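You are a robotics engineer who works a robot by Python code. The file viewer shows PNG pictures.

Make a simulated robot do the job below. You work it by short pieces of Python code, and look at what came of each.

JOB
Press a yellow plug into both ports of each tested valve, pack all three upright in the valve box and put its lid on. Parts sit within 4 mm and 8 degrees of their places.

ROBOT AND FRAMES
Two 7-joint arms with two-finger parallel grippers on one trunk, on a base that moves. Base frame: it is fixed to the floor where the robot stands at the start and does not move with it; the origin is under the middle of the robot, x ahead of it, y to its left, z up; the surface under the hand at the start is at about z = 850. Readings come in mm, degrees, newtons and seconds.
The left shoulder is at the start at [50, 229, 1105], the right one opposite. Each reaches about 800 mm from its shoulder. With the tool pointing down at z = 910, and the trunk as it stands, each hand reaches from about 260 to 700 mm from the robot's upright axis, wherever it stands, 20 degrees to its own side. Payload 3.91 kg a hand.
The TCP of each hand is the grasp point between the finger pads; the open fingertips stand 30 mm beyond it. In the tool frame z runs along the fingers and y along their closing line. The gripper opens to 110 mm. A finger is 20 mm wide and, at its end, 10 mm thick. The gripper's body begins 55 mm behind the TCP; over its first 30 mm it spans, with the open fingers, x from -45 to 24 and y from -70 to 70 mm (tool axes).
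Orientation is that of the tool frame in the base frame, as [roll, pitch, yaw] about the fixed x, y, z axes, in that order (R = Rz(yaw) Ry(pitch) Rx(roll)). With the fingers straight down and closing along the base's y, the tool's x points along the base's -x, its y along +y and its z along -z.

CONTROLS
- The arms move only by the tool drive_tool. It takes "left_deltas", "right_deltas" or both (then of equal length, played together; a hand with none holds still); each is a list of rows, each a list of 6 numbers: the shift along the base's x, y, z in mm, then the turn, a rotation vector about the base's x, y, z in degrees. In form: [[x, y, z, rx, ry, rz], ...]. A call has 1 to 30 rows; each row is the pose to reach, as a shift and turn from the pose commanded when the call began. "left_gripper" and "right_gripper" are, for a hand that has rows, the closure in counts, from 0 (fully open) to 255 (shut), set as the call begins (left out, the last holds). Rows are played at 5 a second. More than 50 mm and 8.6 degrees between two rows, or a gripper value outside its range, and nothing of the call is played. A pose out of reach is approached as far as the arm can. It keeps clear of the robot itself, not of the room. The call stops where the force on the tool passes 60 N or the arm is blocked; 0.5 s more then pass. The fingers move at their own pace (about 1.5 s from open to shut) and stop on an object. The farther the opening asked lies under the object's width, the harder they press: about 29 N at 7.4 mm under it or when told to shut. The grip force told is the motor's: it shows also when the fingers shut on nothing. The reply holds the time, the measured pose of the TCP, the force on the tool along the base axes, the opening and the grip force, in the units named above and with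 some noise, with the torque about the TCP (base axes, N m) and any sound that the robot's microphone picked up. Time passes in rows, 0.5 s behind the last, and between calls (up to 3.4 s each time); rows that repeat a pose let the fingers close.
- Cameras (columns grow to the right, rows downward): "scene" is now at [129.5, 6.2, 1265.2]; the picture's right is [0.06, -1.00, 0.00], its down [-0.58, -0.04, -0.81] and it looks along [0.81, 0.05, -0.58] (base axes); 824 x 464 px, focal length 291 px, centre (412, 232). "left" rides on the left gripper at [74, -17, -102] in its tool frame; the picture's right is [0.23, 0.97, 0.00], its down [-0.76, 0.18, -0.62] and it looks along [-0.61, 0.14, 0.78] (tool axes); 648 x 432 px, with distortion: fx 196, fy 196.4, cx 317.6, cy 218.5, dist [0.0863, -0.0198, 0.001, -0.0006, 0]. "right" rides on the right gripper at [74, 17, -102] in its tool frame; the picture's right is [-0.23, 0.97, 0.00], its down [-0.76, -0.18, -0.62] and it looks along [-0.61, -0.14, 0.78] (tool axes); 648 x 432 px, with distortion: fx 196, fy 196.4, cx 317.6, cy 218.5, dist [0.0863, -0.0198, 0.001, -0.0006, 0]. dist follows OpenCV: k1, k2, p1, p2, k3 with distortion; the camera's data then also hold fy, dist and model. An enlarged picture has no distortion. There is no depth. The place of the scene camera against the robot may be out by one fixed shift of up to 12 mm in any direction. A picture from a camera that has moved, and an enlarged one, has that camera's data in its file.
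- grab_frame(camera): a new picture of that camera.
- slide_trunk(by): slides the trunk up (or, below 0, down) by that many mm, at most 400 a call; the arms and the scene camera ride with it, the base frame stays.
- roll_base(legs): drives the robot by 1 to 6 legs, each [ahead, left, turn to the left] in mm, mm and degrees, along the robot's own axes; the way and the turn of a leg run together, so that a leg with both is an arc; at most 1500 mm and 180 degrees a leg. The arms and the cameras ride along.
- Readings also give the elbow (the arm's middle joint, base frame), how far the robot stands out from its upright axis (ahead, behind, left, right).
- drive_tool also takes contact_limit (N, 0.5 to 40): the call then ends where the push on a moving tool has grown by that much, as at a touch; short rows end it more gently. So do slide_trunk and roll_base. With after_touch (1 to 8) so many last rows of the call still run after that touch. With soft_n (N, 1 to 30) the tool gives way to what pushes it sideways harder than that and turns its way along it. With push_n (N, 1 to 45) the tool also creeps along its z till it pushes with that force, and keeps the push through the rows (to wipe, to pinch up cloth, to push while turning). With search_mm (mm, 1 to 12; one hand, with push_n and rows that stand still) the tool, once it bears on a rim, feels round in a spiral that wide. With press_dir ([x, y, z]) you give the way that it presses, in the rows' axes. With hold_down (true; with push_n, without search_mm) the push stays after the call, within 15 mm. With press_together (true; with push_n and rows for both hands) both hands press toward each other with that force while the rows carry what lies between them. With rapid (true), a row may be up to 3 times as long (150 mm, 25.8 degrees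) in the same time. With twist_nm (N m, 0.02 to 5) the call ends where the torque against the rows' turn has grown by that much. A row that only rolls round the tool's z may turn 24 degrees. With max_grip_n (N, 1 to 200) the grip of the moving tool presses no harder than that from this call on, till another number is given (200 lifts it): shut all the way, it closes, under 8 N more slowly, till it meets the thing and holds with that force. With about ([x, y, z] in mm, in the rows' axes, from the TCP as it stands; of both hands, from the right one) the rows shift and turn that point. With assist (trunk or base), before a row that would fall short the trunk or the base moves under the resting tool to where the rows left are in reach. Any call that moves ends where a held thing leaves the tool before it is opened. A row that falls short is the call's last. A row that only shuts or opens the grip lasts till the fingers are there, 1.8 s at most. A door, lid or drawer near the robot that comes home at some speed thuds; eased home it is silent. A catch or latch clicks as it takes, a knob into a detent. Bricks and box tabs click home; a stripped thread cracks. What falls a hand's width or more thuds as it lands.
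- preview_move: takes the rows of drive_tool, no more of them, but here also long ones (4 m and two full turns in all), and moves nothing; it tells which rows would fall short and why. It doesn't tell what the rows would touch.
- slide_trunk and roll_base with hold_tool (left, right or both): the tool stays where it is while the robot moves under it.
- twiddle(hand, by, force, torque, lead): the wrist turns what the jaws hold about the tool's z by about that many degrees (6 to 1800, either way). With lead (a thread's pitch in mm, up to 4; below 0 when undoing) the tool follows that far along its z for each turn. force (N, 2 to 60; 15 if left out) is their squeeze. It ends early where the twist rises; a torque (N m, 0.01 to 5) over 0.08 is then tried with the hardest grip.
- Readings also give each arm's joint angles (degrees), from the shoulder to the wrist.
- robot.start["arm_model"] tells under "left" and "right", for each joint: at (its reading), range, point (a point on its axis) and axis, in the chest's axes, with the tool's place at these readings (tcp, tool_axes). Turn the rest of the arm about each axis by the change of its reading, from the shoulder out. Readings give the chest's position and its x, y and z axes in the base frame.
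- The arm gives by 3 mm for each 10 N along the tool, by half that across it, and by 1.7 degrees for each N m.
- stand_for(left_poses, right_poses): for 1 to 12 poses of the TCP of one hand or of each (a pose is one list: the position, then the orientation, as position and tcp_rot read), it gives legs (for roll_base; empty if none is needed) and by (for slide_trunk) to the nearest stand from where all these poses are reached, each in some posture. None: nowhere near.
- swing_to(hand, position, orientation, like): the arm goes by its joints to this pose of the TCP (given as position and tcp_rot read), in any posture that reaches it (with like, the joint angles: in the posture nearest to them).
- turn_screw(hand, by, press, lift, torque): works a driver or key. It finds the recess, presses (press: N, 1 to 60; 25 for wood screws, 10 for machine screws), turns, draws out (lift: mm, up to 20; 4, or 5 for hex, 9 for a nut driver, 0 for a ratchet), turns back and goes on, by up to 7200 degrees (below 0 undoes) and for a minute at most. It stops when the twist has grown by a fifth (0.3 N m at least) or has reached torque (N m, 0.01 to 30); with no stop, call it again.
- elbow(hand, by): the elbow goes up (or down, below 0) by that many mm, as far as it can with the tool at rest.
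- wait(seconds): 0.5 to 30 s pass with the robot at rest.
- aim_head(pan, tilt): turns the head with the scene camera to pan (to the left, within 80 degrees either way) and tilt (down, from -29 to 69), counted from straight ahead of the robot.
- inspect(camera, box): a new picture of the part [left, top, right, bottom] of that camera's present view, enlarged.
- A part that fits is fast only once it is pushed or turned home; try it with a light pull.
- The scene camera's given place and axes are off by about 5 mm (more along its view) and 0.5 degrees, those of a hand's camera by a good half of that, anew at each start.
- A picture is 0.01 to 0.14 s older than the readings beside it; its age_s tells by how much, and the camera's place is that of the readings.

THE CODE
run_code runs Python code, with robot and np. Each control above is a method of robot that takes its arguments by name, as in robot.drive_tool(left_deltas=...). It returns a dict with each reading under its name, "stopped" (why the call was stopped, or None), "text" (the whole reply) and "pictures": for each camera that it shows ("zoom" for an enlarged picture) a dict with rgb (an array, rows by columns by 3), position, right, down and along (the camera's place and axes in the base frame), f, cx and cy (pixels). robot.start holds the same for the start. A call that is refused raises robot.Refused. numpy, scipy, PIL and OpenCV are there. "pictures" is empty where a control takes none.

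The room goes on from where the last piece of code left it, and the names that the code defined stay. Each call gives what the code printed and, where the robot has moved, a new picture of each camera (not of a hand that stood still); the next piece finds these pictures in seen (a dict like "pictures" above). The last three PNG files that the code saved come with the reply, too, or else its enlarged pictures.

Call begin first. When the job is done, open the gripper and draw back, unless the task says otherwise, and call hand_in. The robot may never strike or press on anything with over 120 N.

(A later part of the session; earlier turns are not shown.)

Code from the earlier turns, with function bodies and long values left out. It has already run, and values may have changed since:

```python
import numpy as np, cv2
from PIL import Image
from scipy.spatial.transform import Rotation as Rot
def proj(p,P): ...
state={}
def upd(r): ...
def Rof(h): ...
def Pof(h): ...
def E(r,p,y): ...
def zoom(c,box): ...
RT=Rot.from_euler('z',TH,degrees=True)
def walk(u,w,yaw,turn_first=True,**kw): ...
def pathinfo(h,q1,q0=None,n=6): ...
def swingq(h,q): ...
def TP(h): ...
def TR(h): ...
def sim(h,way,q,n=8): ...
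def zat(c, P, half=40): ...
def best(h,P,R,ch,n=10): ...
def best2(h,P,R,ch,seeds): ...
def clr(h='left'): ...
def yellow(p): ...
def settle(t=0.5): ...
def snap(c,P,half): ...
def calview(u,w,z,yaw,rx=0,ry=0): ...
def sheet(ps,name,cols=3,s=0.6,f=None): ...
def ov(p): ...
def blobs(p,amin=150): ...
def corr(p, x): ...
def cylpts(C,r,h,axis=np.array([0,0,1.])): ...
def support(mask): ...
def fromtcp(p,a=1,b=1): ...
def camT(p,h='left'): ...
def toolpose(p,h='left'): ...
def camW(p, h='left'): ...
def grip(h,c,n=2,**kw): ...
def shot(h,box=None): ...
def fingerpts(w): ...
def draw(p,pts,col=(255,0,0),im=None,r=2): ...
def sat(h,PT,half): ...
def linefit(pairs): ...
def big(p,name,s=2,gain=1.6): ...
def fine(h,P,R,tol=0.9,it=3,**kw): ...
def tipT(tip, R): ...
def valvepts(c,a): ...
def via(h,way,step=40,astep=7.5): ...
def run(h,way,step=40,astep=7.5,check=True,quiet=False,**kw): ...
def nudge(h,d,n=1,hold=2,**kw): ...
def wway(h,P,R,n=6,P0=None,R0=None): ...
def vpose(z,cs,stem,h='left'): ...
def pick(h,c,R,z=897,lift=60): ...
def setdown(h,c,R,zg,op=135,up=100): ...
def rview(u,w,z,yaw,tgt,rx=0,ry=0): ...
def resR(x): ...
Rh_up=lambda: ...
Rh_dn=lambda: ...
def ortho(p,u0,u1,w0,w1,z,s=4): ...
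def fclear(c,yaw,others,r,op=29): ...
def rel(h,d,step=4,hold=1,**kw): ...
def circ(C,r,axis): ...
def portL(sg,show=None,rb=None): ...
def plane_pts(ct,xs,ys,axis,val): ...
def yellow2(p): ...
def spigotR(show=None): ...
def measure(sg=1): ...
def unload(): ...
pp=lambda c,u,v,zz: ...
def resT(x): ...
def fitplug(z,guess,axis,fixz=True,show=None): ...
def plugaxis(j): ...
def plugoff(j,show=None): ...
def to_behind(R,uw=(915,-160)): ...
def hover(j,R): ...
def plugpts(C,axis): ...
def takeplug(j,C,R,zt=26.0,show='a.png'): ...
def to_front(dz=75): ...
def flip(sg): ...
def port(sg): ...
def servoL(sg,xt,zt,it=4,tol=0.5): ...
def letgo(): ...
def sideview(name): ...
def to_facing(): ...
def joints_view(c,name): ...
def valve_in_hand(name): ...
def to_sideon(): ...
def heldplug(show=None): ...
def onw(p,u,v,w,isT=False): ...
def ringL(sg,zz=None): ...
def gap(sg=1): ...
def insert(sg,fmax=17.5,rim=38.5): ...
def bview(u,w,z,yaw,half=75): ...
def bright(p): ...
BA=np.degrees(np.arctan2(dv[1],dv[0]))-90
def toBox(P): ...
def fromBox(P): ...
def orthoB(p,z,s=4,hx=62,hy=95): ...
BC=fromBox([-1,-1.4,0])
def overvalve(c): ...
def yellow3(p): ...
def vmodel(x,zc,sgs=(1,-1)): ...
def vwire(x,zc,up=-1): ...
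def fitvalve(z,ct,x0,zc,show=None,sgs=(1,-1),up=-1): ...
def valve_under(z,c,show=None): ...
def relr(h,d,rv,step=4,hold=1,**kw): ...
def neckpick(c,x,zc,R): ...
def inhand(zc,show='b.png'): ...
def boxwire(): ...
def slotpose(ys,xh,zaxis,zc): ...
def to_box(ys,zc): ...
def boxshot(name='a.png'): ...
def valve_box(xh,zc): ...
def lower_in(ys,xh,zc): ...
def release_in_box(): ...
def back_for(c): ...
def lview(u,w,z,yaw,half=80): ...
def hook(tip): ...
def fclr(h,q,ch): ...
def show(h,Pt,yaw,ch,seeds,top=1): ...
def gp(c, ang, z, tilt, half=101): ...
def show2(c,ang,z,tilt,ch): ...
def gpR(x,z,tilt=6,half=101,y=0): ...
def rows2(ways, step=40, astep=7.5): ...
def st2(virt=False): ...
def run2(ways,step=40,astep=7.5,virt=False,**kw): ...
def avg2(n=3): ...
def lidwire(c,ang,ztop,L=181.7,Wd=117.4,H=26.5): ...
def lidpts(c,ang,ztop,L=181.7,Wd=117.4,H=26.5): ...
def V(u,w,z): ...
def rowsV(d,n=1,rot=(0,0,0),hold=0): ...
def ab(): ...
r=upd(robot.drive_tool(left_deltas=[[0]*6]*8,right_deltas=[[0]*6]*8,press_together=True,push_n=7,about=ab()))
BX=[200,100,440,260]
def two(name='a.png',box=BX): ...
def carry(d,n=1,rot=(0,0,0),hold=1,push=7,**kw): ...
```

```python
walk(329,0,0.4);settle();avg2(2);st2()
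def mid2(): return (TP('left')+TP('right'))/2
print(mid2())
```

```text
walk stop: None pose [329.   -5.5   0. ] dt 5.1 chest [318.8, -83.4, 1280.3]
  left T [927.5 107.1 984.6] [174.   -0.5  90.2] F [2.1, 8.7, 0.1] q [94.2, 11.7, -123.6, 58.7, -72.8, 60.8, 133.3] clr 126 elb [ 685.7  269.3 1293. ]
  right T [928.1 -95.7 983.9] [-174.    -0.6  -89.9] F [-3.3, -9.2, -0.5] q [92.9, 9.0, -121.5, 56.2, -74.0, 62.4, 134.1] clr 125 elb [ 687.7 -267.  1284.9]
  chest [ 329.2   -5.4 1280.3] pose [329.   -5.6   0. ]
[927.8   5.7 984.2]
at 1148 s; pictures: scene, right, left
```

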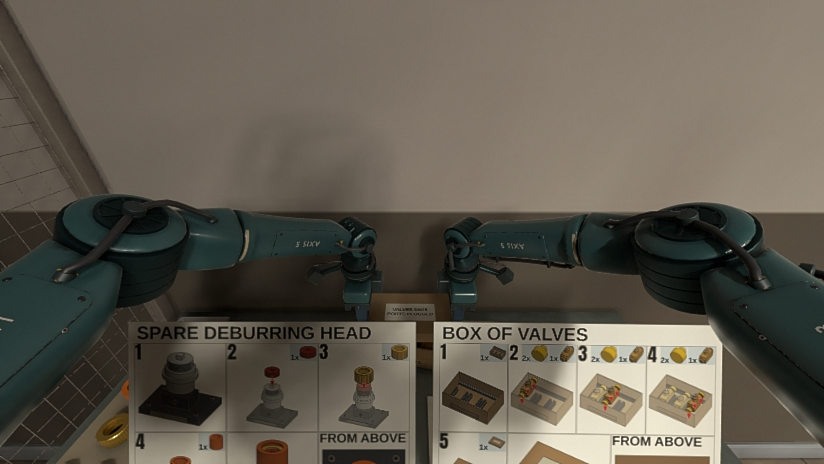

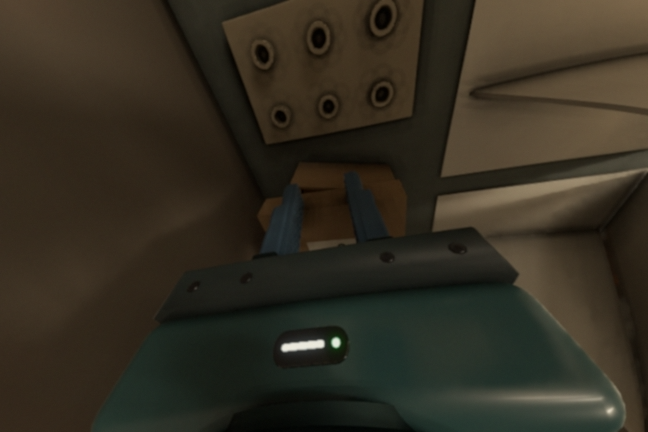

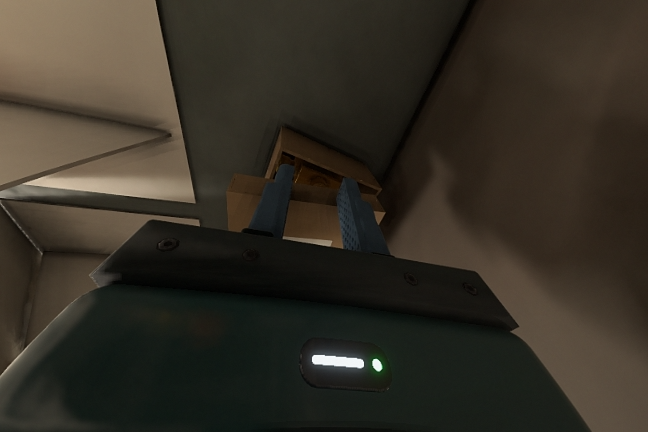

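```python
tgt=np.array([BC[0]-2.0,BC[1]+0.4])
d=tgt-mid2()[:2];print(d)
g=gp(tgt,BA,984,6,101);o=rows2([g],10,3);print(robot.preview_move(left_deltas=o['left'],right_deltas=o['right'])['text'])
g=gp(tgt,BA,931,6,101);o=rows2([g],10,3);print(robot.preview_move(left_deltas=o['left'],right_deltas=o['right'])['text'])
carry((d[0],d[1],0),10,rot=(0,0,BA-0.1),push=8,hold=2)
avg2(2);print(mid2(),state['stands out'])
ref3=two('a.png')
```

```text
[ 7.7 11.5]
every row is in reach
every row is in reach
stop: None t 1150.1
  left T [955.5 118.1 984.1] [174.1  -0.5  78.1] F [4.1, 6.0, 0.2] q [90.4, 9.5, -120.1, 46.7, -71.0, 63.7, 112.2] clr 126 elb [ 685.3  258.  1272.5]
  right T [913.4 -80.7 983.8] [-174.    -0.9 -101.9] F [-4.5, -6.7, 0.0] q [94.4, 7.5, -123.2, 59.6, -74.3, 62.4, 150.5] clr 123 elb [ 688.3 -256.8 1295.8]
  chest [ 329.2   -5.4 1280.3] pose [329.   -5.6   0. ]
[934.5  18.7 984. ] [679.0, 295.0, 337.0, 328.0]
at 1152 s; pictures: scene, right, left, a.png
```

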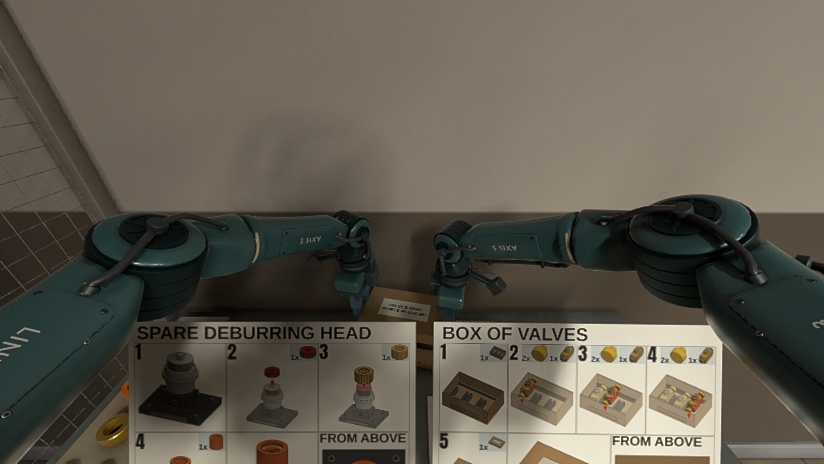

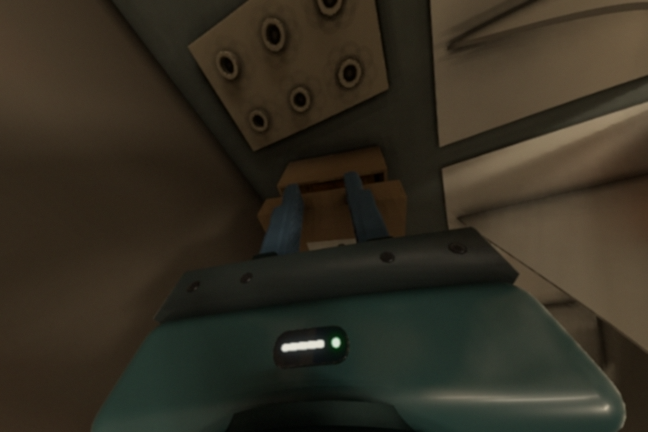

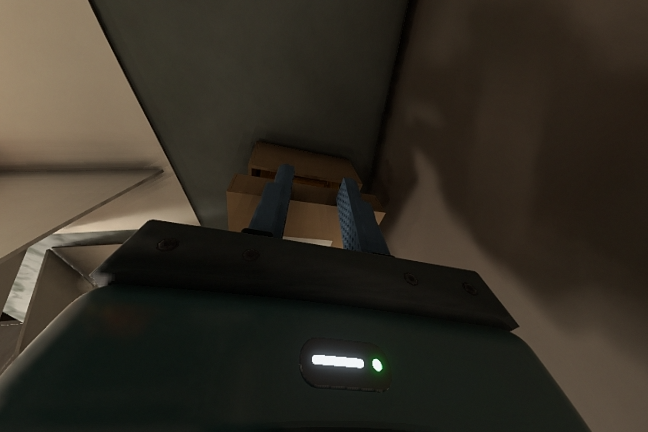

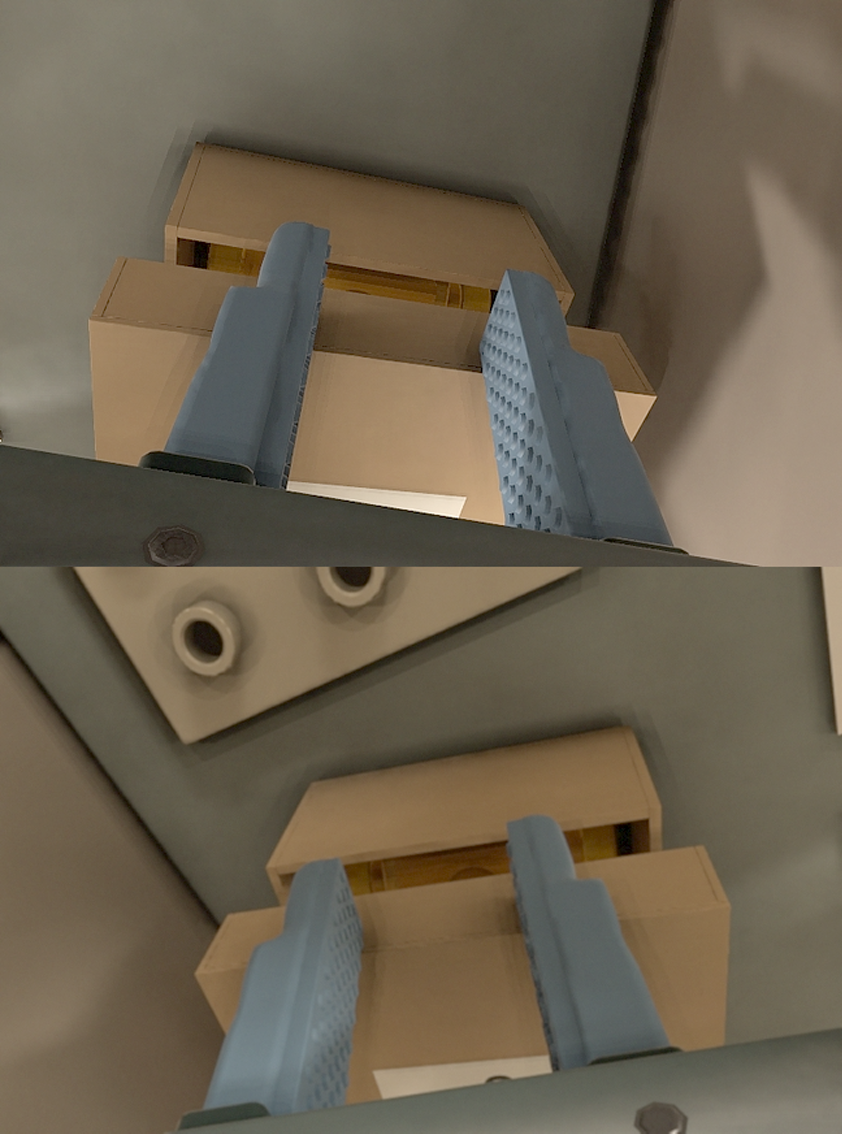

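```python
carry((0,0,-15),5,push=8,hold=2)
ZB={'lf':('left',[195,135,303,207]),'lb':('left',[310,150,418,222]),'rb':('right',[230,152,338,224]),'rf':('right',[335,135,443,207])}
def four(name='a.png'):
    settle();out={}
    for k,(h,b) in ZB.items():
        z=dict(zoom(h,b));z['tcp']=Pof(h);z['R']=Rof(h);z['w']=state[h+'_width'];out[k]=z
    ims=[cv2.resize(bright(out[k]),(648,432)) for k in('lf','lb','rb','rf')]
    Image.fromarray(np.vstack([np.hstack(ims[:2]),np.hstack(ims[2:])])).save(name);print({k:out[k]['rgb'].shape for k in out});return out
F1=four()
```

```text
stop: None t 1153.7
  left T [955.5 117.4 967.9] [174.1  -0.5  78.3] F [4.3, 6.8, 0.0] q [88.5, 8.6, -120.2, 44.7, -71.3, 62.7, 111.5] clr 114 elb [ 686.6  250.3 1262.8]
  right T [914.6 -80.9 969.9] [-174.1   -0.8 -102. ] F [-4.5, -6.0, -0.3] q [92.5, 6.9, -123.5, 57.9, -74.8, 61.5, 150.0] clr 112 elb [ 690.  -259.3 1282.1]
  chest [ 329.3   -5.5 1280.3] pose [329.   -5.6   0. ]
{'lf': (436, 648, 3), 'lb': (436, 648, 3), 'rb': (436, 648, 3), 'rf': (436, 648, 3)}
at 1154 s; pictures: scene, right, left, a.png
```

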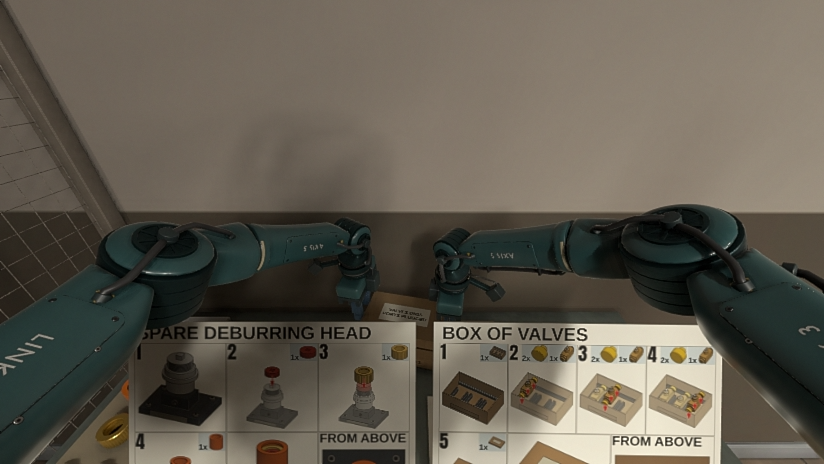

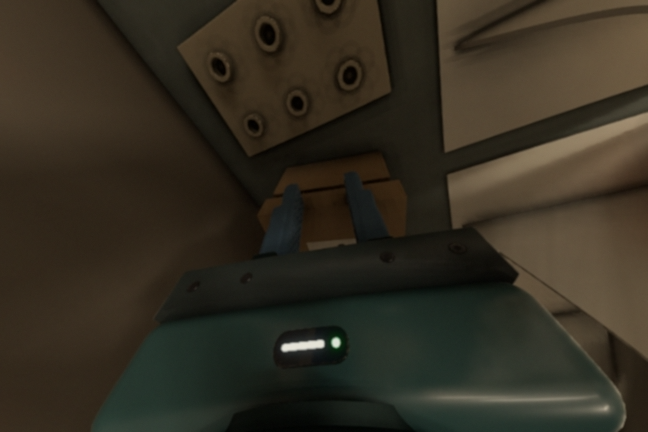

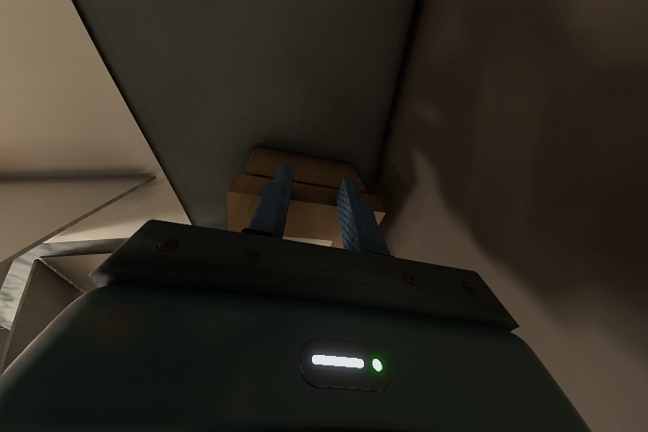

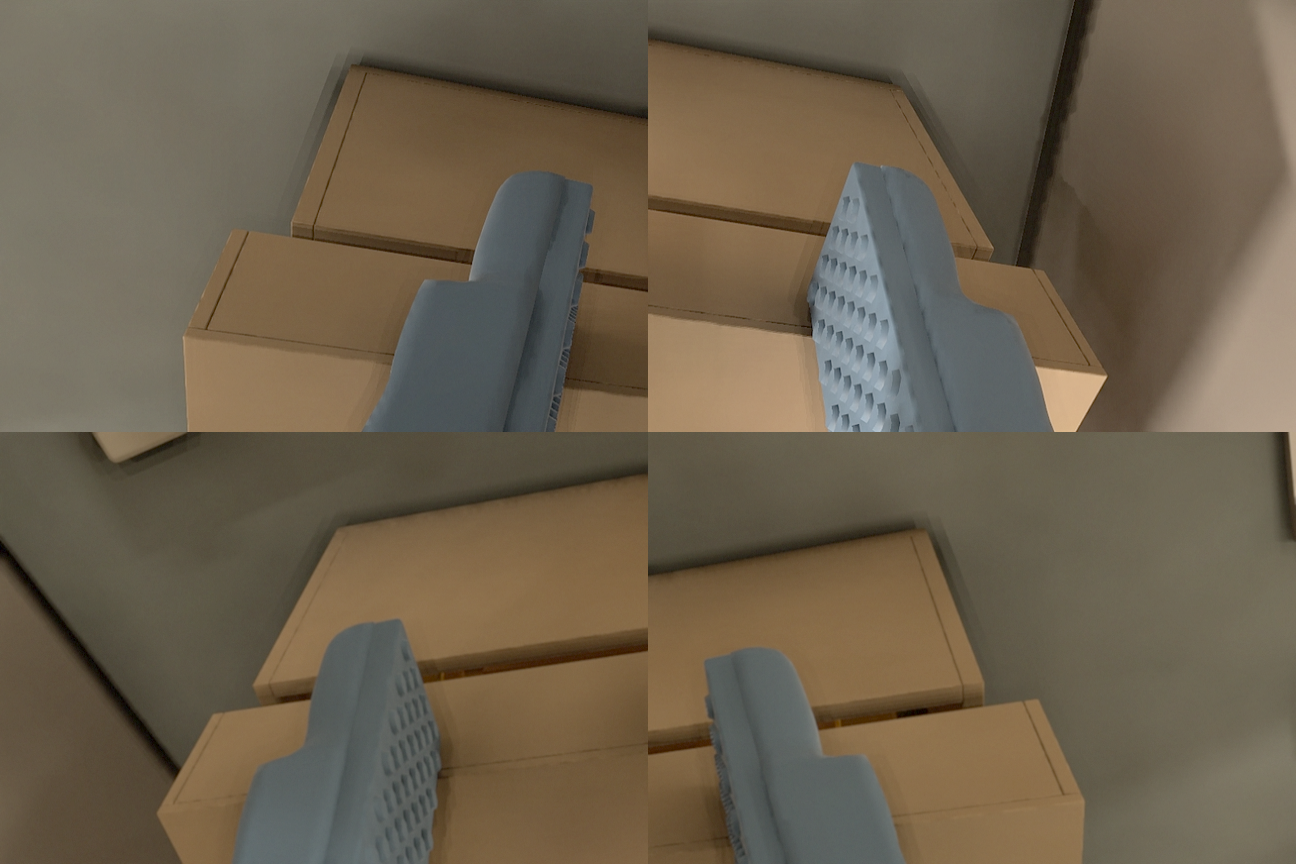

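```python
G1={'lf':[(352,65),(291,222),(232,230),(184,335)],'lb':[(253,88),(346,250),(394,270),(459,376)],'rb':[(338,95),(254,254),(213,282),(159,379)],'rf':[(277,98),(337,251),(389,267),(436,368)]}
G1={k:[(x,round(y*436/432)) for x,y in v] for k,v in G1.items()}
def crops(F,G,name='a.png',r=14,s=10):
    rows=[]
    for k in G:
        im=bright(F[k]).astype(np.float32);row=[]
        for (x,y) in G[k]:
            c=cv2.getRectSubPix(im,(2*r+1,2*r+1),(float(x),float(y)));lo,hi=np.percentile(c,1),np.percentile(c,99);c=np.clip((c-lo)/(hi-lo)*235+10,0,255).astype(np.uint8)
            c=cv2.resize(c,None,fx=s,fy=s,interpolation=cv2.INTER_CUBIC);m=r*s+s//2
            cv2.circle(c,(m,m),2,(255,0,0),-1);c[:2]=255;c[:,:2]=255;row.append(c)
        rows.append(np.hstack(row))
    Image.fromarray(np.vstack(rows)).save(name)
crops(F1,G1);print(G1)
```

```text
{'lf': [(352, 66), (291, 224), (232, 232), (184, 338)], 'lb': [(253, 89), (346, 252), (394, 272), (459, 379)], 'rb': [(338, 96), (254, 256), (213, 285), (159, 383)], 'rf': [(277, 99), (337, 253), (389, 269), (436, 371)]}
at 1154 s; pictures: a.png
```

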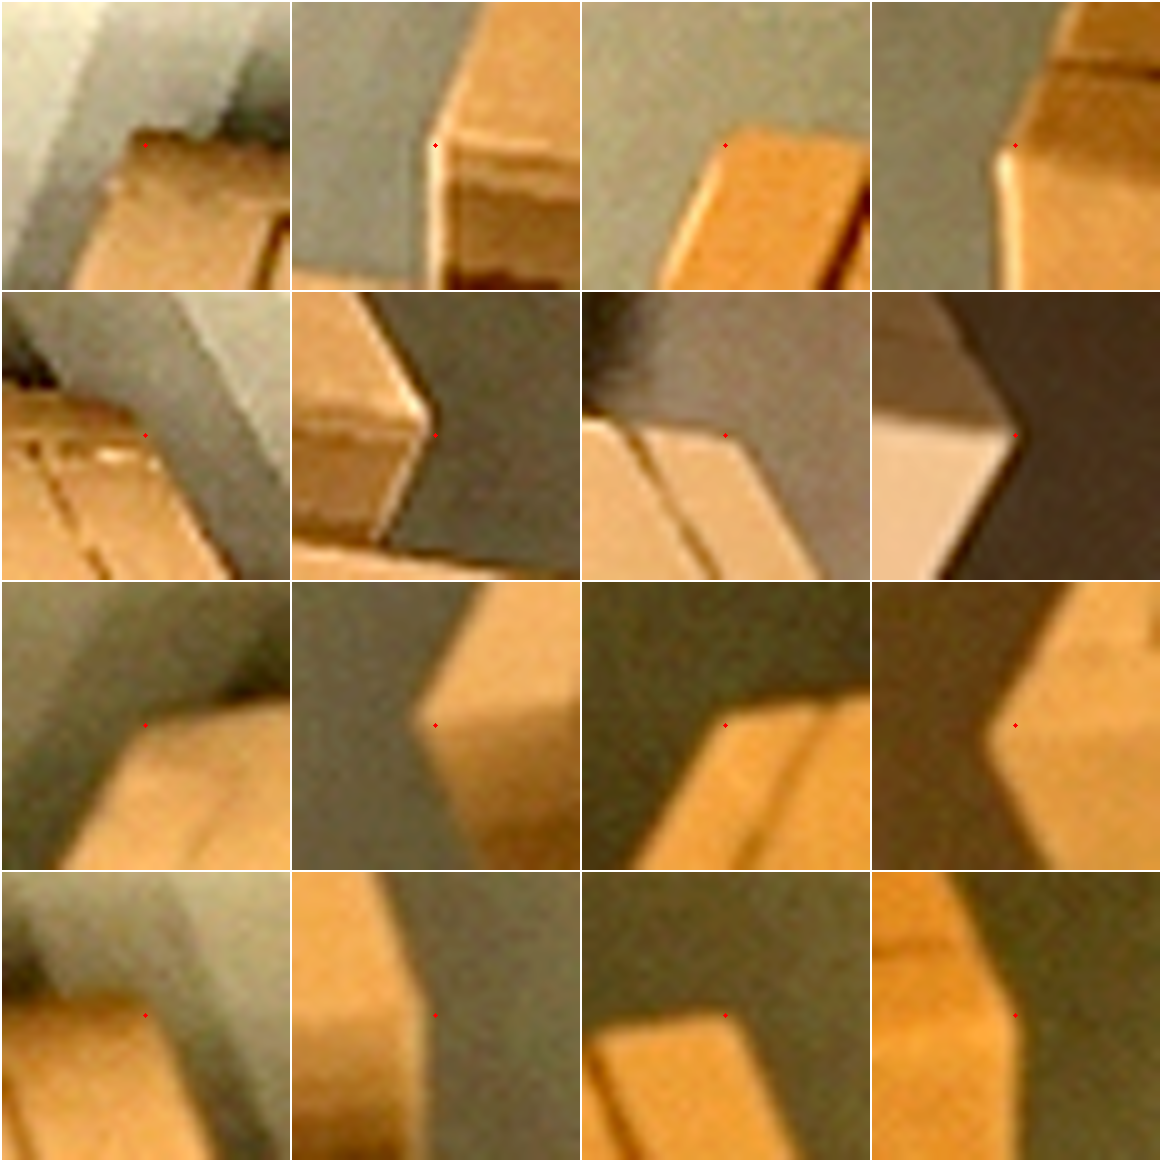

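```python
from scipy.optimize import least_squares
off={'lf':[(-1,-1.5),(-.8,-.8),(.5,-1.7),(-1.9,1.2)],'lb':[(-1.2,-2.2),(0,-1.5),(1,.1),(.5,.2)],'rb':[(.3,-.3),(-2.3,-.7),(-.1,-1.2),(-3,2)],'rf':[(0,-2.5),(-1,-1.2),(.8,-.3),(.5,1)]}
P1={k:np.array(G1[k],float)+np.array(off[k]) for k in G1}
SG={'lf':(-1,1),'lb':(1,1),'rb':(1,-1),'rf':(-1,-1)}
RBX=E(0,0,BA);BCv=np.array(BC,float)
def model(x,k):
    a,b=SG[k];Lb,Wb,Hb,Ll,Wl,Hl=x[18:24]
    box=np.array([[a*Wb/2,b*Lb/2,-Hb],[a*Wb/2,b*Lb/2,0]])
    lid=Rot.from_rotvec(x[3:6],degrees=True).apply([[a*Wl/2,b*Ll/2,0],[a*Wl/2,b*Ll/2,Hl]])+x[:3]
    return RBX.apply(np.vstack([box,lid]))+BCv
def camadj(F,k,x):
    h=ZB[k][0];k0='lf' if h=='left' else 'rb'
    c=camW(F[k],h);c0=camW(F[k0],h)
    # use the pose of the first picture of this hand for both
    Rc=Rot.from_matrix(np.array([F[k]['right'],F[k]['down'],F[k]['along']]).T)
    return c
print({k:(F1[k]['f'],F1[k]['cx'],F1[k]['cy'],F1[k]['position'],F1[k]['along']) for k in F1})
```

```text
{'lf': (1204.3, 733.6, 505.1, array([ 961.1,  -37. , 1069.6]), array([-0.1, -0.6, -0.8])), 'lb': (1197.4, 46.5, 414.3, array([ 961.1,  -37. , 1069.6]), array([-0.1, -0.6, -0.8])), 'rb': (1192.9, 524.0, 401.5, array([ 809.4, -349. , 1069. ]), array([ 0.5,  0.4, -0.8])), 'rf': (1204.3, -103.1, 505.1, array([ 809.4, -349. , 1069. ]), array([ 0.5,  0.4, -0.8]))}
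at 1154 s; pictures: none, as the robot has not moved
```

```python
DIM0=np.array([175.5,111.7,61,181.7,117.4,26.5]);DSIG=np.array([1,1,1,1,1,1.])
def cams(F,x):
    out={}
    for k in F:
        h=ZB[k][0];k0='lf' if h=='left' else 'rb';c=dict(camW(F[k0],h));i=6 if h=='left' else 12
        for kk in('f','cx','cy'):c[kk]=F[k][kk]
        c.pop('fy',None);c.pop('dist',None)
        Rd_=Rot.from_rotvec(x[i+3:i+6],degrees=True);c['position']=c['position']+x[i:i+3]
        for kk in('right','down','along'):c[kk]=Rd_.apply(c[kk])
        out[k]=c
    return out
def fitlid(F,P,gap=14,dim=DIM0,dsig=DSIG,pr=True):
    def res(x):
        C=cams(F,x);r=[]
        for k in P:
            e=(proj(C[k],model(x,k))-P[k]).ravel()/0.8;r.append(np.where(np.isnan(e),0,e))
        r+=[x[6:9]/3,x[9:12]/1,x[12:15]/4,x[15:18]/1.5,(x[18:]-dim)/dsig,[(x[21]-x[18]-x[22]+x[19])/0.3],x[3:6]/1.0]
        return np.concatenate(r)
    x0=np.r_[0,0,gap,np.zeros(15),dim];s=least_squares(res,x0);x=s.x;sd=np.sqrt(np.diag(np.linalg.inv(s.jac.T@s.jac)))
    if pr:
        with np.printoptions(precision=2):
            print('lid in box frame',x[:6],'sd',sd[:6]);print('camL',x[6:12],'camR',x[12:18]);print('dims',x[18:],'sd',sd[18:]);print('rms px',0.8*np.sqrt(np.mean(s.fun[:32]**2)))
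            print((s.fun[:32]*.8).reshape(4,8))
    return x
x1=fitlid(F1,P1);st2()
```

```text
lid in box frame [-1.48  0.84 12.1   0.19 -0.22  0.02] sd [0.1  0.13 0.23 0.09 0.1  0.04]
camL [ 0.11 -0.29 -0.55  0.02 -0.07  0.07] camR [ 1.86  3.26  1.34 -0.6   0.33 -0.34]
dims [175.25 111.1   61.64 182.07 117.93  25.84] sd [0.71 0.59 0.43 0.71 0.63 0.19]
rms px 0.2749978484241978
[[ 0.01  0.12  0.31  0.19  0.07 -0.2  -0.25 -0.05]
 [-0.27 -0.37  0.26 -0.04 -0.25  0.45  0.1  -0.13]
 [-0.63  0.54  0.48 -0.08  0.01  0.04 -0.07 -0.36]
 [ 0.27 -0.37  0.17 -0.05 -0.36 -0.06  0.08  0.37]]
  left T [955.2 117.2 967.7] [174.1  -0.6  78.1] F [3.4, 8.6, -0.1] q [88.5, 8.6, -120.2, 44.8, -71.3, 62.6, 111.4] clr 114 elb [ 686.6  250.3 1262.8]
  right T [911.7 -81.3 967.8] [-174.1   -0.8 -102.1] F [-3.6, -7.4, 0.0] q [92.5, 6.9, -123.6, 58.2, -74.9, 61.3, 150.4] clr 111 elb [ 690.  -259.3 1282.1]
  chest [ 329.2   -5.4 1280.3] pose [329.   -5.6   0. ]
at 1154 s; pictures: none, as the robot has not moved
```

```python
def cbox(d,n=3,rot=(0,0,0),**kw): return carry(RBX.apply(d),n,rot=RBX.apply(rot),push=8,**kw)
cbox((1.5,-0.85,-4),3,hold=2)
def predict(x,dx):
    y=x.copy();y[:3]+=dx;return y
def track(F0,P0,F,r=9,R=45):
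    out={}
    for k in P0:
        a=cv2.cvtColor(bright(F0[k]),cv2.COLOR_RGB2LAB).astype(np.float32);b=cv2.cvtColor(bright(F[k]),cv2.COLOR_RGB2LAB).astype(np.float32)
        a[...,0]*=.3;b[...,0]*=.3;ps=[]
        for (x,y) in P0[k]:
            t=cv2.getRectSubPix(a,(2*r+1,2*r+1),(float(x),float(y)));s=cv2.getRectSubPix(b,(2*R+1,2*R+1),(float(round(x)),float(round(y))))
            m=cv2.matchTemplate(s,t,cv2.TM_SQDIFF);j,i=np.unravel_index(m.argmin(),m.shape)
            def sub(v): return 0 if len(v)<3 else 0.5*(v[0]-v[2])/(v[0]-2*v[1]+v[2])
            ps.append((round(x)+i+sub(m[j,max(i-1,0):i+2])+r-R,round(y)+j+sub(m[max(j-1,0):j+2,i])+r-R))
        out[k]=np.array(ps)
    return out
F2=four('b.png');P2=track(F1,P1,F2);print({k:(P2[k]-P1[k]).round(1).tolist() for k in P2})
crops(F2,P2,'a.png');x2=fitlid(F2,P2,8,x1[18:],DSIG*.1)
```

```text
stop: None t 1155.4
  left T [956.9 116.4 965.1] [174.2  -0.5  78.2] F [3.8, 7.1, -0.8] q [87.9, 8.1, -120.1, 43.6, -71.2, 62.6, 111.0] clr 112 elb [ 687.7  251.1 1258.9]
  right T [914.5 -80.7 964.2] [-174.1   -0.8 -102. ] F [-3.9, -8.3, -0.6] q [91.9, 6.6, -123.6, 57.0, -74.9, 61.2, 149.6] clr 110 elb [ 693.  -254.6 1279. ]
  chest [ 329.3   -5.4 1280.3] pose [329.   -5.6   0. ]
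{'lf': (436, 648, 3), 'lb': (436, 648, 3), 'rb': (436, 648, 3), 'rf': (436, 648, 3)}
{'lf': [[-9.9, 2.2], [-12.8, 1.9], [0.3, -0.3], [0.1, 0.3]], 'lb': [[-0.7, 3.4], [-0.6, 4.1], [0.2, -0.0], [-0.3, 0.5]], 'rb': [[2.4, 8.0], [2.5, 11.0], [-0.3, -0.3], [-0.2, 0.3]], 'rf': [[10.5, 8.0], [10.9, 4.5], [0.0, 0.0], [-0.4, -0.6]]}
lid in box frame [-0.31  0.47  9.95  0.19  0.01 -0.05] sd [0.09 0.12 0.17 0.09 0.1  0.04]
camL [ 0.49 -0.84  1.29  0.24 -0.08  0.08] camR [-0.16  4.9   2.11 -0.99  0.33 -0.58]
dims [175.32 111.24  61.53 182.01 117.85  25.88] sd [0.09 0.08 0.09 0.09 0.09 0.08]
rms px 0.8808582384809539
[[ 1.1  -0.51 -0.15  0.88 -0.19  0.09 -0.15 -0.43]
 [-0.85 -0.7  -0.18  0.42 -0.54  0.69  0.91 -0.53]
 [ 0.39  1.48  0.42 -1.3   0.62  0.83 -0.94 -0.86]
 [-1.44 -2.14  0.69  2.21  0.02 -0.36  0.15  0.07]]
at 1156 s; pictures: scene, right, left, b.png, a.png
```

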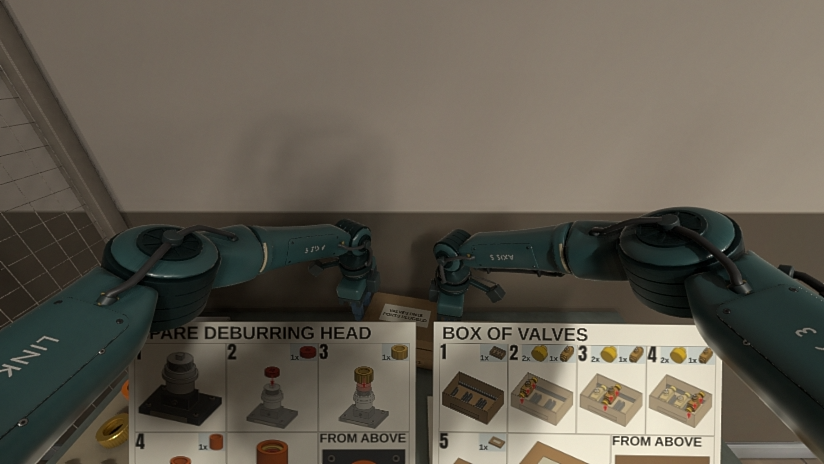

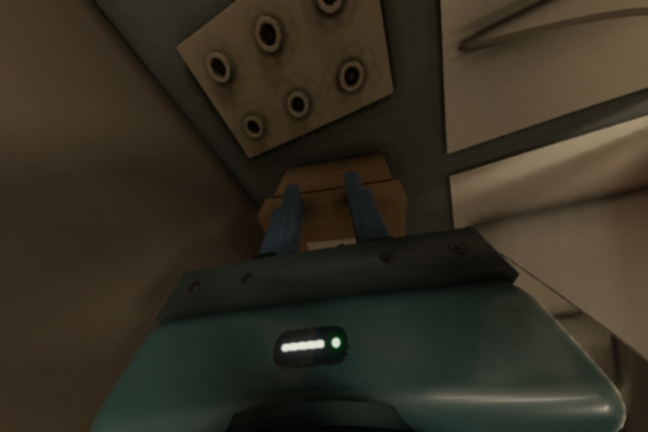

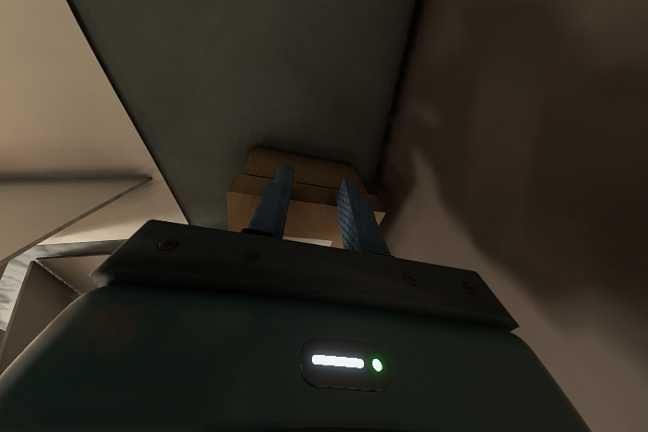

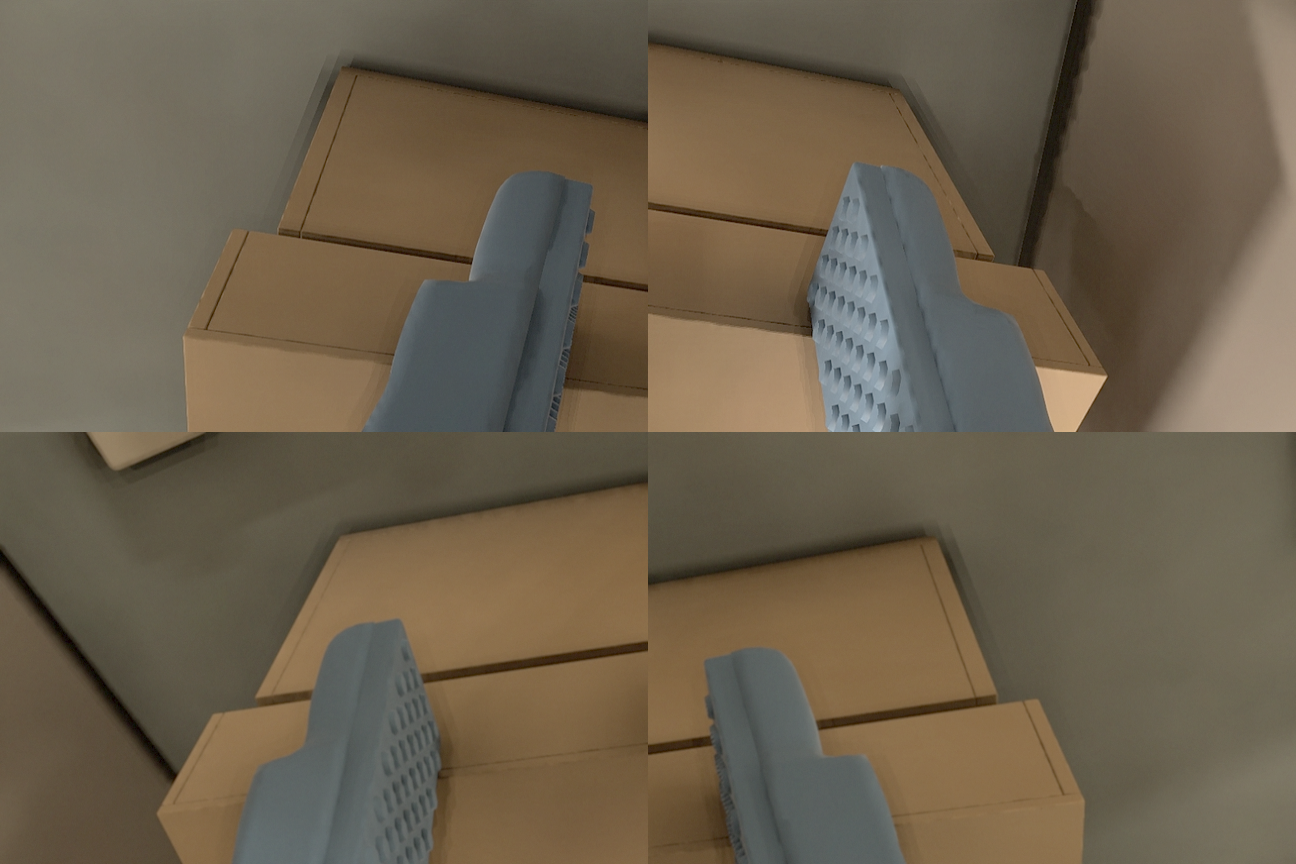

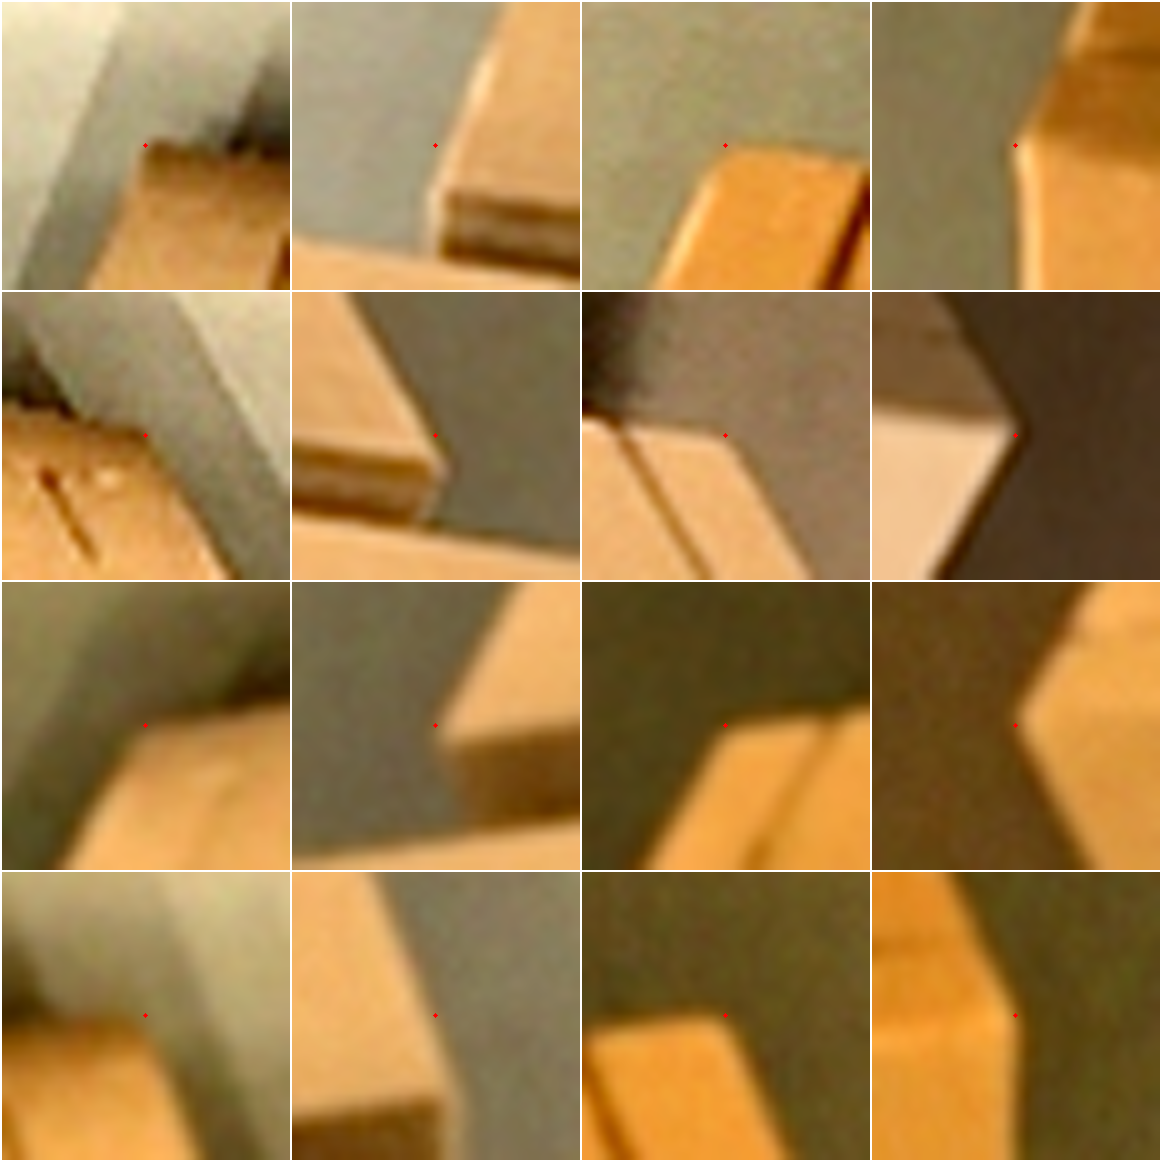

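```python
for k,d in {'lf':(-.7,4.7),'lb':(1.3,3),'rb':(.3,2),'rf':(2.7,8)}.items(): P2[k][1]+=d
x2=fitlid(F2,P2,8,x1[18:],DSIG*.1)
```

```text
lid in box frame [-0.23  0.35  8.72  0.22 -0.26  0.04] sd [0.09 0.12 0.16 0.09 0.1  0.04]
camL [ 0.21 -0.22 -0.07 -0.01 -0.16  0.08] camR [ 0.13  3.18  0.44 -0.54  0.24 -0.31]
dims [175.24 111.1   61.63 182.08 117.94  25.84] sd [0.09 0.08 0.09 0.09 0.09 0.08]
rms px 0.333929718930651
[[ 0.23  0.05  0.03 -0.01  0.08  0.08 -0.17 -0.08]
 [-0.26 -0.44  0.07  0.2  -0.27  0.49  0.28 -0.32]
 [-0.17  0.71 -0.08 -0.51  0.18  0.4   0.02 -0.5 ]
 [-0.02 -0.54  0.27  0.37 -0.55 -0.48  0.29  0.55]]
at 1156 s; pictures: none, as the robot has not moved
```

```python
try:
    r=cbox((0.2,-0.3,-14),10,hold=1,contact_limit=4)
except robot.Refused as e:
    print('refused',e)
settle(1);st2()
F3=four('b.png');P3=track(F2,P2,F3,R=60);print({k:(P3[k]-P2[k]).round(1).tolist() for k in P3})
for k in P3:P3[k][1]=np.nan
x3=fitlid(F3,P3,-5,x1[18:],DSIG*.1)
```

```text
stop: None t 1158.3
  left T [956.  116.3 950.6] [173.9  -0.4  78.2] F [3.5, 5.9, -0.1] q [86.1, 7.4, -120.2, 41.8, -71.5, 61.7, 110.4] clr 101 elb [ 689.8  243.1 1248.7]
  right T [914.7 -82.4 951.5] [-174.1   -0.8 -102. ] F [-3.1, -7.1, -0.3] q [90.2, 6.2, -123.9, 55.8, -75.4, 60.2, 149.4] clr 99 elb [ 689.8 -248.5 1270. ]
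  chest [ 329.3   -5.5 1280.3] pose [329.   -5.6   0. ]
  left T [955.9 116.5 950.6] [173.9  -0.5  78.2] F [3.3, 6.2, 0.2] q [86.1, 7.4, -120.2, 41.8, -71.5, 61.7, 110.4] clr 101 elb [ 689.8  243.1 1248.7]
  right T [914.6 -81.5 949.7] [-174.1   -0.8 -102. ] F [-3.9, -7.1, 0.0] q [90.1, 6.1, -123.9, 55.7, -75.4, 60.2, 149.4] clr 99 elb [ 689.8 -248.5 1270. ]
  chest [ 329.2   -5.4 1280.3] pose [329.   -5.6   0. ]
{'lf': (436, 648, 3), 'lb': (436, 648, 3), 'rb': (436, 648, 3), 'rf': (436, 648, 3)}
{'lf': [[-11.6, 30.6], [0.1, -0.3], [-0.0, -0.3], [0.0, 0.5]], 'lb': [[16.9, 32.9], [-1.3, -0.8], [-32.7, -6.3], [-0.2, 0.2]], 'rb': [[-15.4, 31.3], [-12.8, 2.6], [0.4, 0.8], [22.2, 50.7]], 'rf': [[14.6, 31.0], [3.7, -0.3], [-0.5, 0.4], [-0.1, -0.4]]}
lid in box frame [-2.3  -2.94 -9.1  -1.1  -2.46  1.41] sd [0.28 0.22 0.31 0.17 0.18 0.06]
camL [-16.15  -1.5   -5.32  -0.18  -3.85   2.04] camR [ -2.74 -13.77  -7.08   4.27  -0.79   0.03]
dims [175.2  110.97  61.63 182.12 117.82  26.85] sd [0.09 0.09 0.1  0.09 0.09 0.08]
rms px 6.134032154331458
[[ -2.3   -2.91   0.     0.    -2.35   2.5    1.95  -0.11]
 [ -0.04   2.81   0.     0.    14.49   4.46 -10.9   -6.02]
 [ -1.27  -1.54   0.     0.     5.01  16.    -3.42 -14.36]
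 [ -1.6    0.95   0.     0.    -4.26 -11.39   4.72  10.27]]
at 1160 s; pictures: scene, right, left, b.png
```

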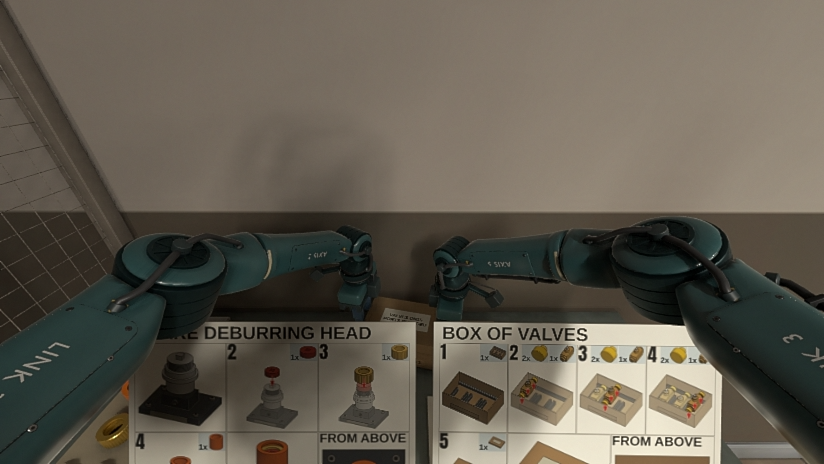

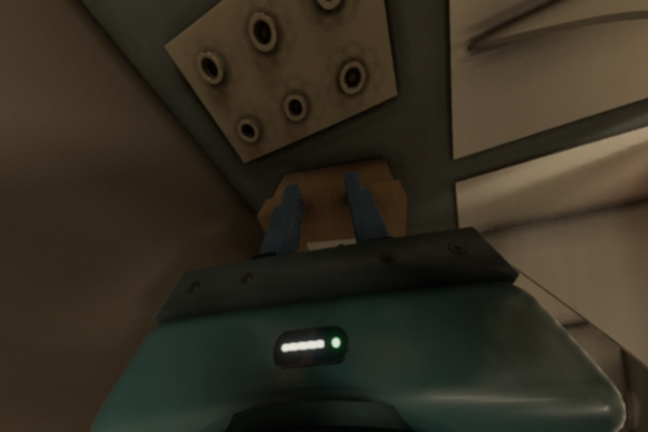

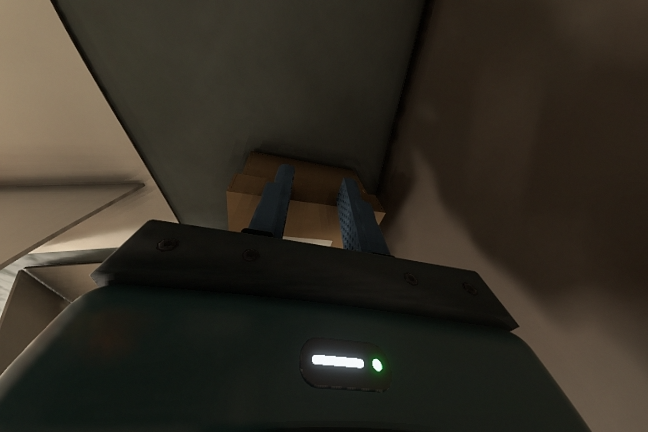

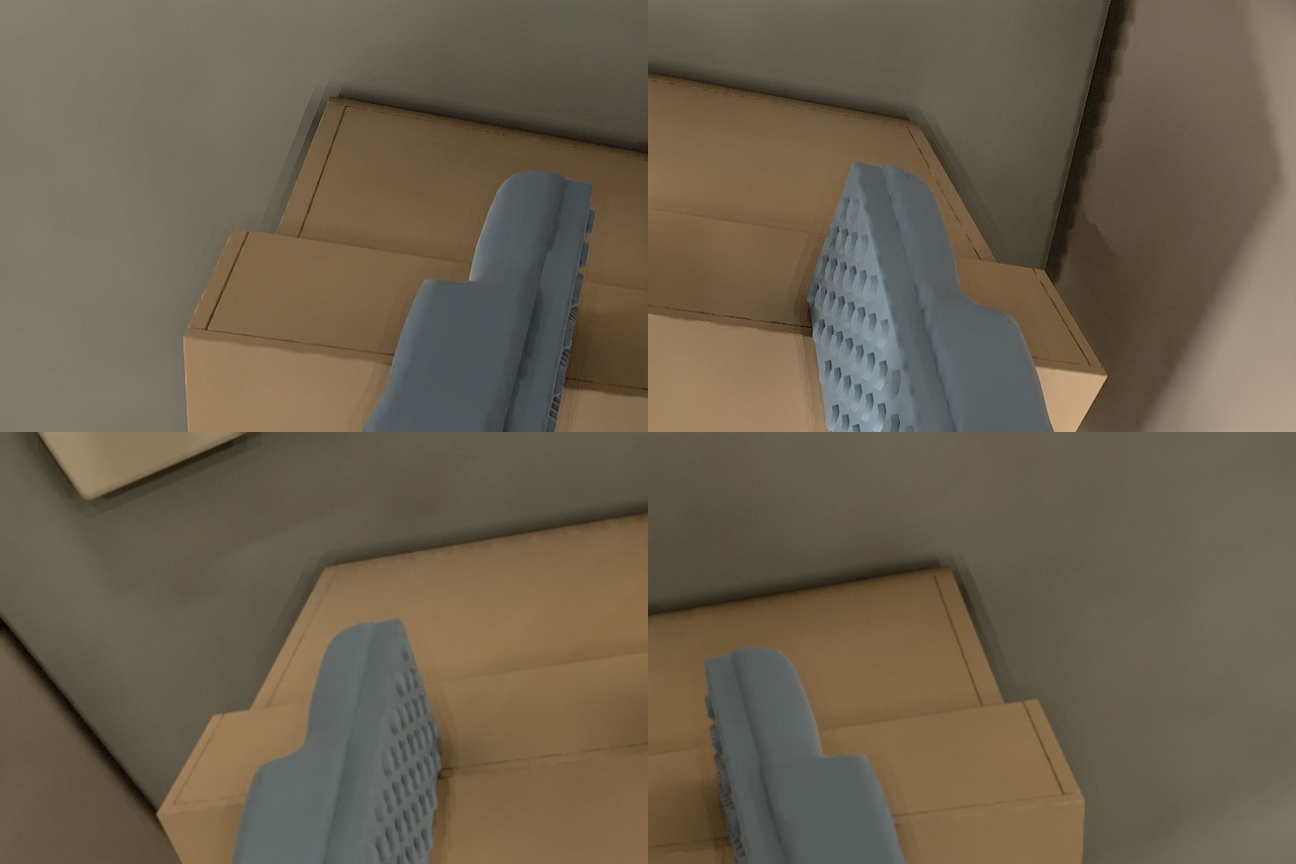

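```python
for k in P3:P3[k][2:]=P1[k][2:]
x3=fitlid(F3,P3,-5,x1[18:],DSIG*.1)
r=cbox((0,0,-12),8,hold=1,contact_limit=5)
settle(1);st2()
def meas(Fa,Pa,gap,name='b.png'):
    F=four(name);Q={k:np.nan_to_num(Pa[k],nan=200) for k in Pa};P=track(Fa,Q,F,R=60);Pl=track(Fa,Q,F,R=16)
    for k in P: P[k][1]=np.nan;P[k][2:]=Pl[k][2:]
    print({k:(P[k]-Pa[k]).round(1).tolist() for k in P})
    return F,P,fitlid(F,P,gap,x1[18:],DSIG*.1)
F4,P4,x4=meas(F3,P3,-17)
```

```text
lid in box frame [-0.12  0.32 -5.49  0.41 -0.33  0.2 ] sd [0.31 0.24 0.32 0.17 0.19 0.06]
camL [-0.28 -0.86  0.14  0.21 -0.24  0.1 ] camR [ 0.3   2.65  0.81 -0.35  0.14 -0.27]
dims [175.24 111.09  61.64 182.08 117.94  25.84] sd [0.09 0.09 0.1  0.09 0.09 0.08]
rms px 0.13945424655175195
[[-0.04 -0.01  0.    0.    0.14 -0.14 -0.1   0.15]
 [ 0.13 -0.06  0.    0.   -0.2   0.29  0.08 -0.23]
 [-0.06  0.04  0.    0.    0.03  0.23  0.02 -0.26]
 [ 0.09 -0.12  0.    0.   -0.33 -0.07  0.23  0.18]]
stop: None t 1162.2
  left T [956.1 115.9 938.4] [174.   -0.6  78.2] F [3.5, 8.3, 0.4] q [84.3, 6.4, -120.1, 39.5, -71.6, 61.0, 109.4] clr 91 elb [ 688.5  241.2 1240.4]
  right T [915.4 -82.2 939.1] [-174.1   -0.9 -102. ] F [-4.2, -7.5, 0.1] q [88.7, 5.6, -124.1, 54.2, -75.7, 59.5, 148.9] clr 91 elb [ 691.2 -247.4 1265.4]
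  chest [ 329.3   -5.5 1280.3] pose [329.   -5.6   0. ]
  left T [956.1 115.9 938.5] [174.   -0.6  78.2] F [4.4, 7.3, 0.8] q [84.4, 6.4, -120.2, 39.6, -71.6, 61.0, 109.5] clr 91 elb [ 686.4  241.3 1243.8]
  right T [914.3 -82.9 937.4] [-174.1   -0.8 -102. ] F [-3.6, -6.5, -0.8] q [88.6, 5.6, -124.1, 54.2, -75.7, 59.4, 148.9] clr 90 elb [ 688.8 -246.1 1259.5]
  chest [ 329.2   -5.4 1280.3] pose [329.   -5.6   0. ]
{'lf': (436, 648, 3), 'lb': (436, 648, 3), 'rb': (436, 648, 3), 'rf': (436, 648, 3)}
{'lf': [[-14.3, 27.0], [nan, nan], [0.2, 0.8], [0.1, 0.6]], 'lb': [[16.0, 27.8], [nan, nan], [0.1, 0.0], [0.3, -0.6]], 'rb': [[-11.6, 30.0], [nan, nan], [0.3, -0.5], [-0.1, 0.3]], 'rf': [[14.0, 29.8], [nan, nan], [0.1, -0.7], [-0.2, -1.2]]}
lid in box frame [  0.26  -0.06 -17.48   0.26  -0.43   0.22] sd [0.25 0.2  0.29 0.16 0.18 0.06]
camL [-0.51 -0.59  0.21  0.12 -0.29  0.06] camR [-0.04  3.39  1.45 -0.53  0.08 -0.3 ]
dims [175.24 111.09  61.64 182.08 117.94  25.85] sd [0.09 0.09 0.1  0.09 0.09 0.08]
rms px 0.22278075104231487
[[ 0.02  0.01  0.    0.    0.02 -0.04 -0.03  0.04]
 [ 0.12 -0.1   0.    0.   -0.22  0.17  0.1  -0.09]
 [-0.08  0.12  0.    0.   -0.19  0.53  0.22 -0.62]
 [ 0.17 -0.18  0.    0.   -0.47 -0.31  0.31  0.46]]
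at 1164 s; pictures: scene, right, left, b.png
```

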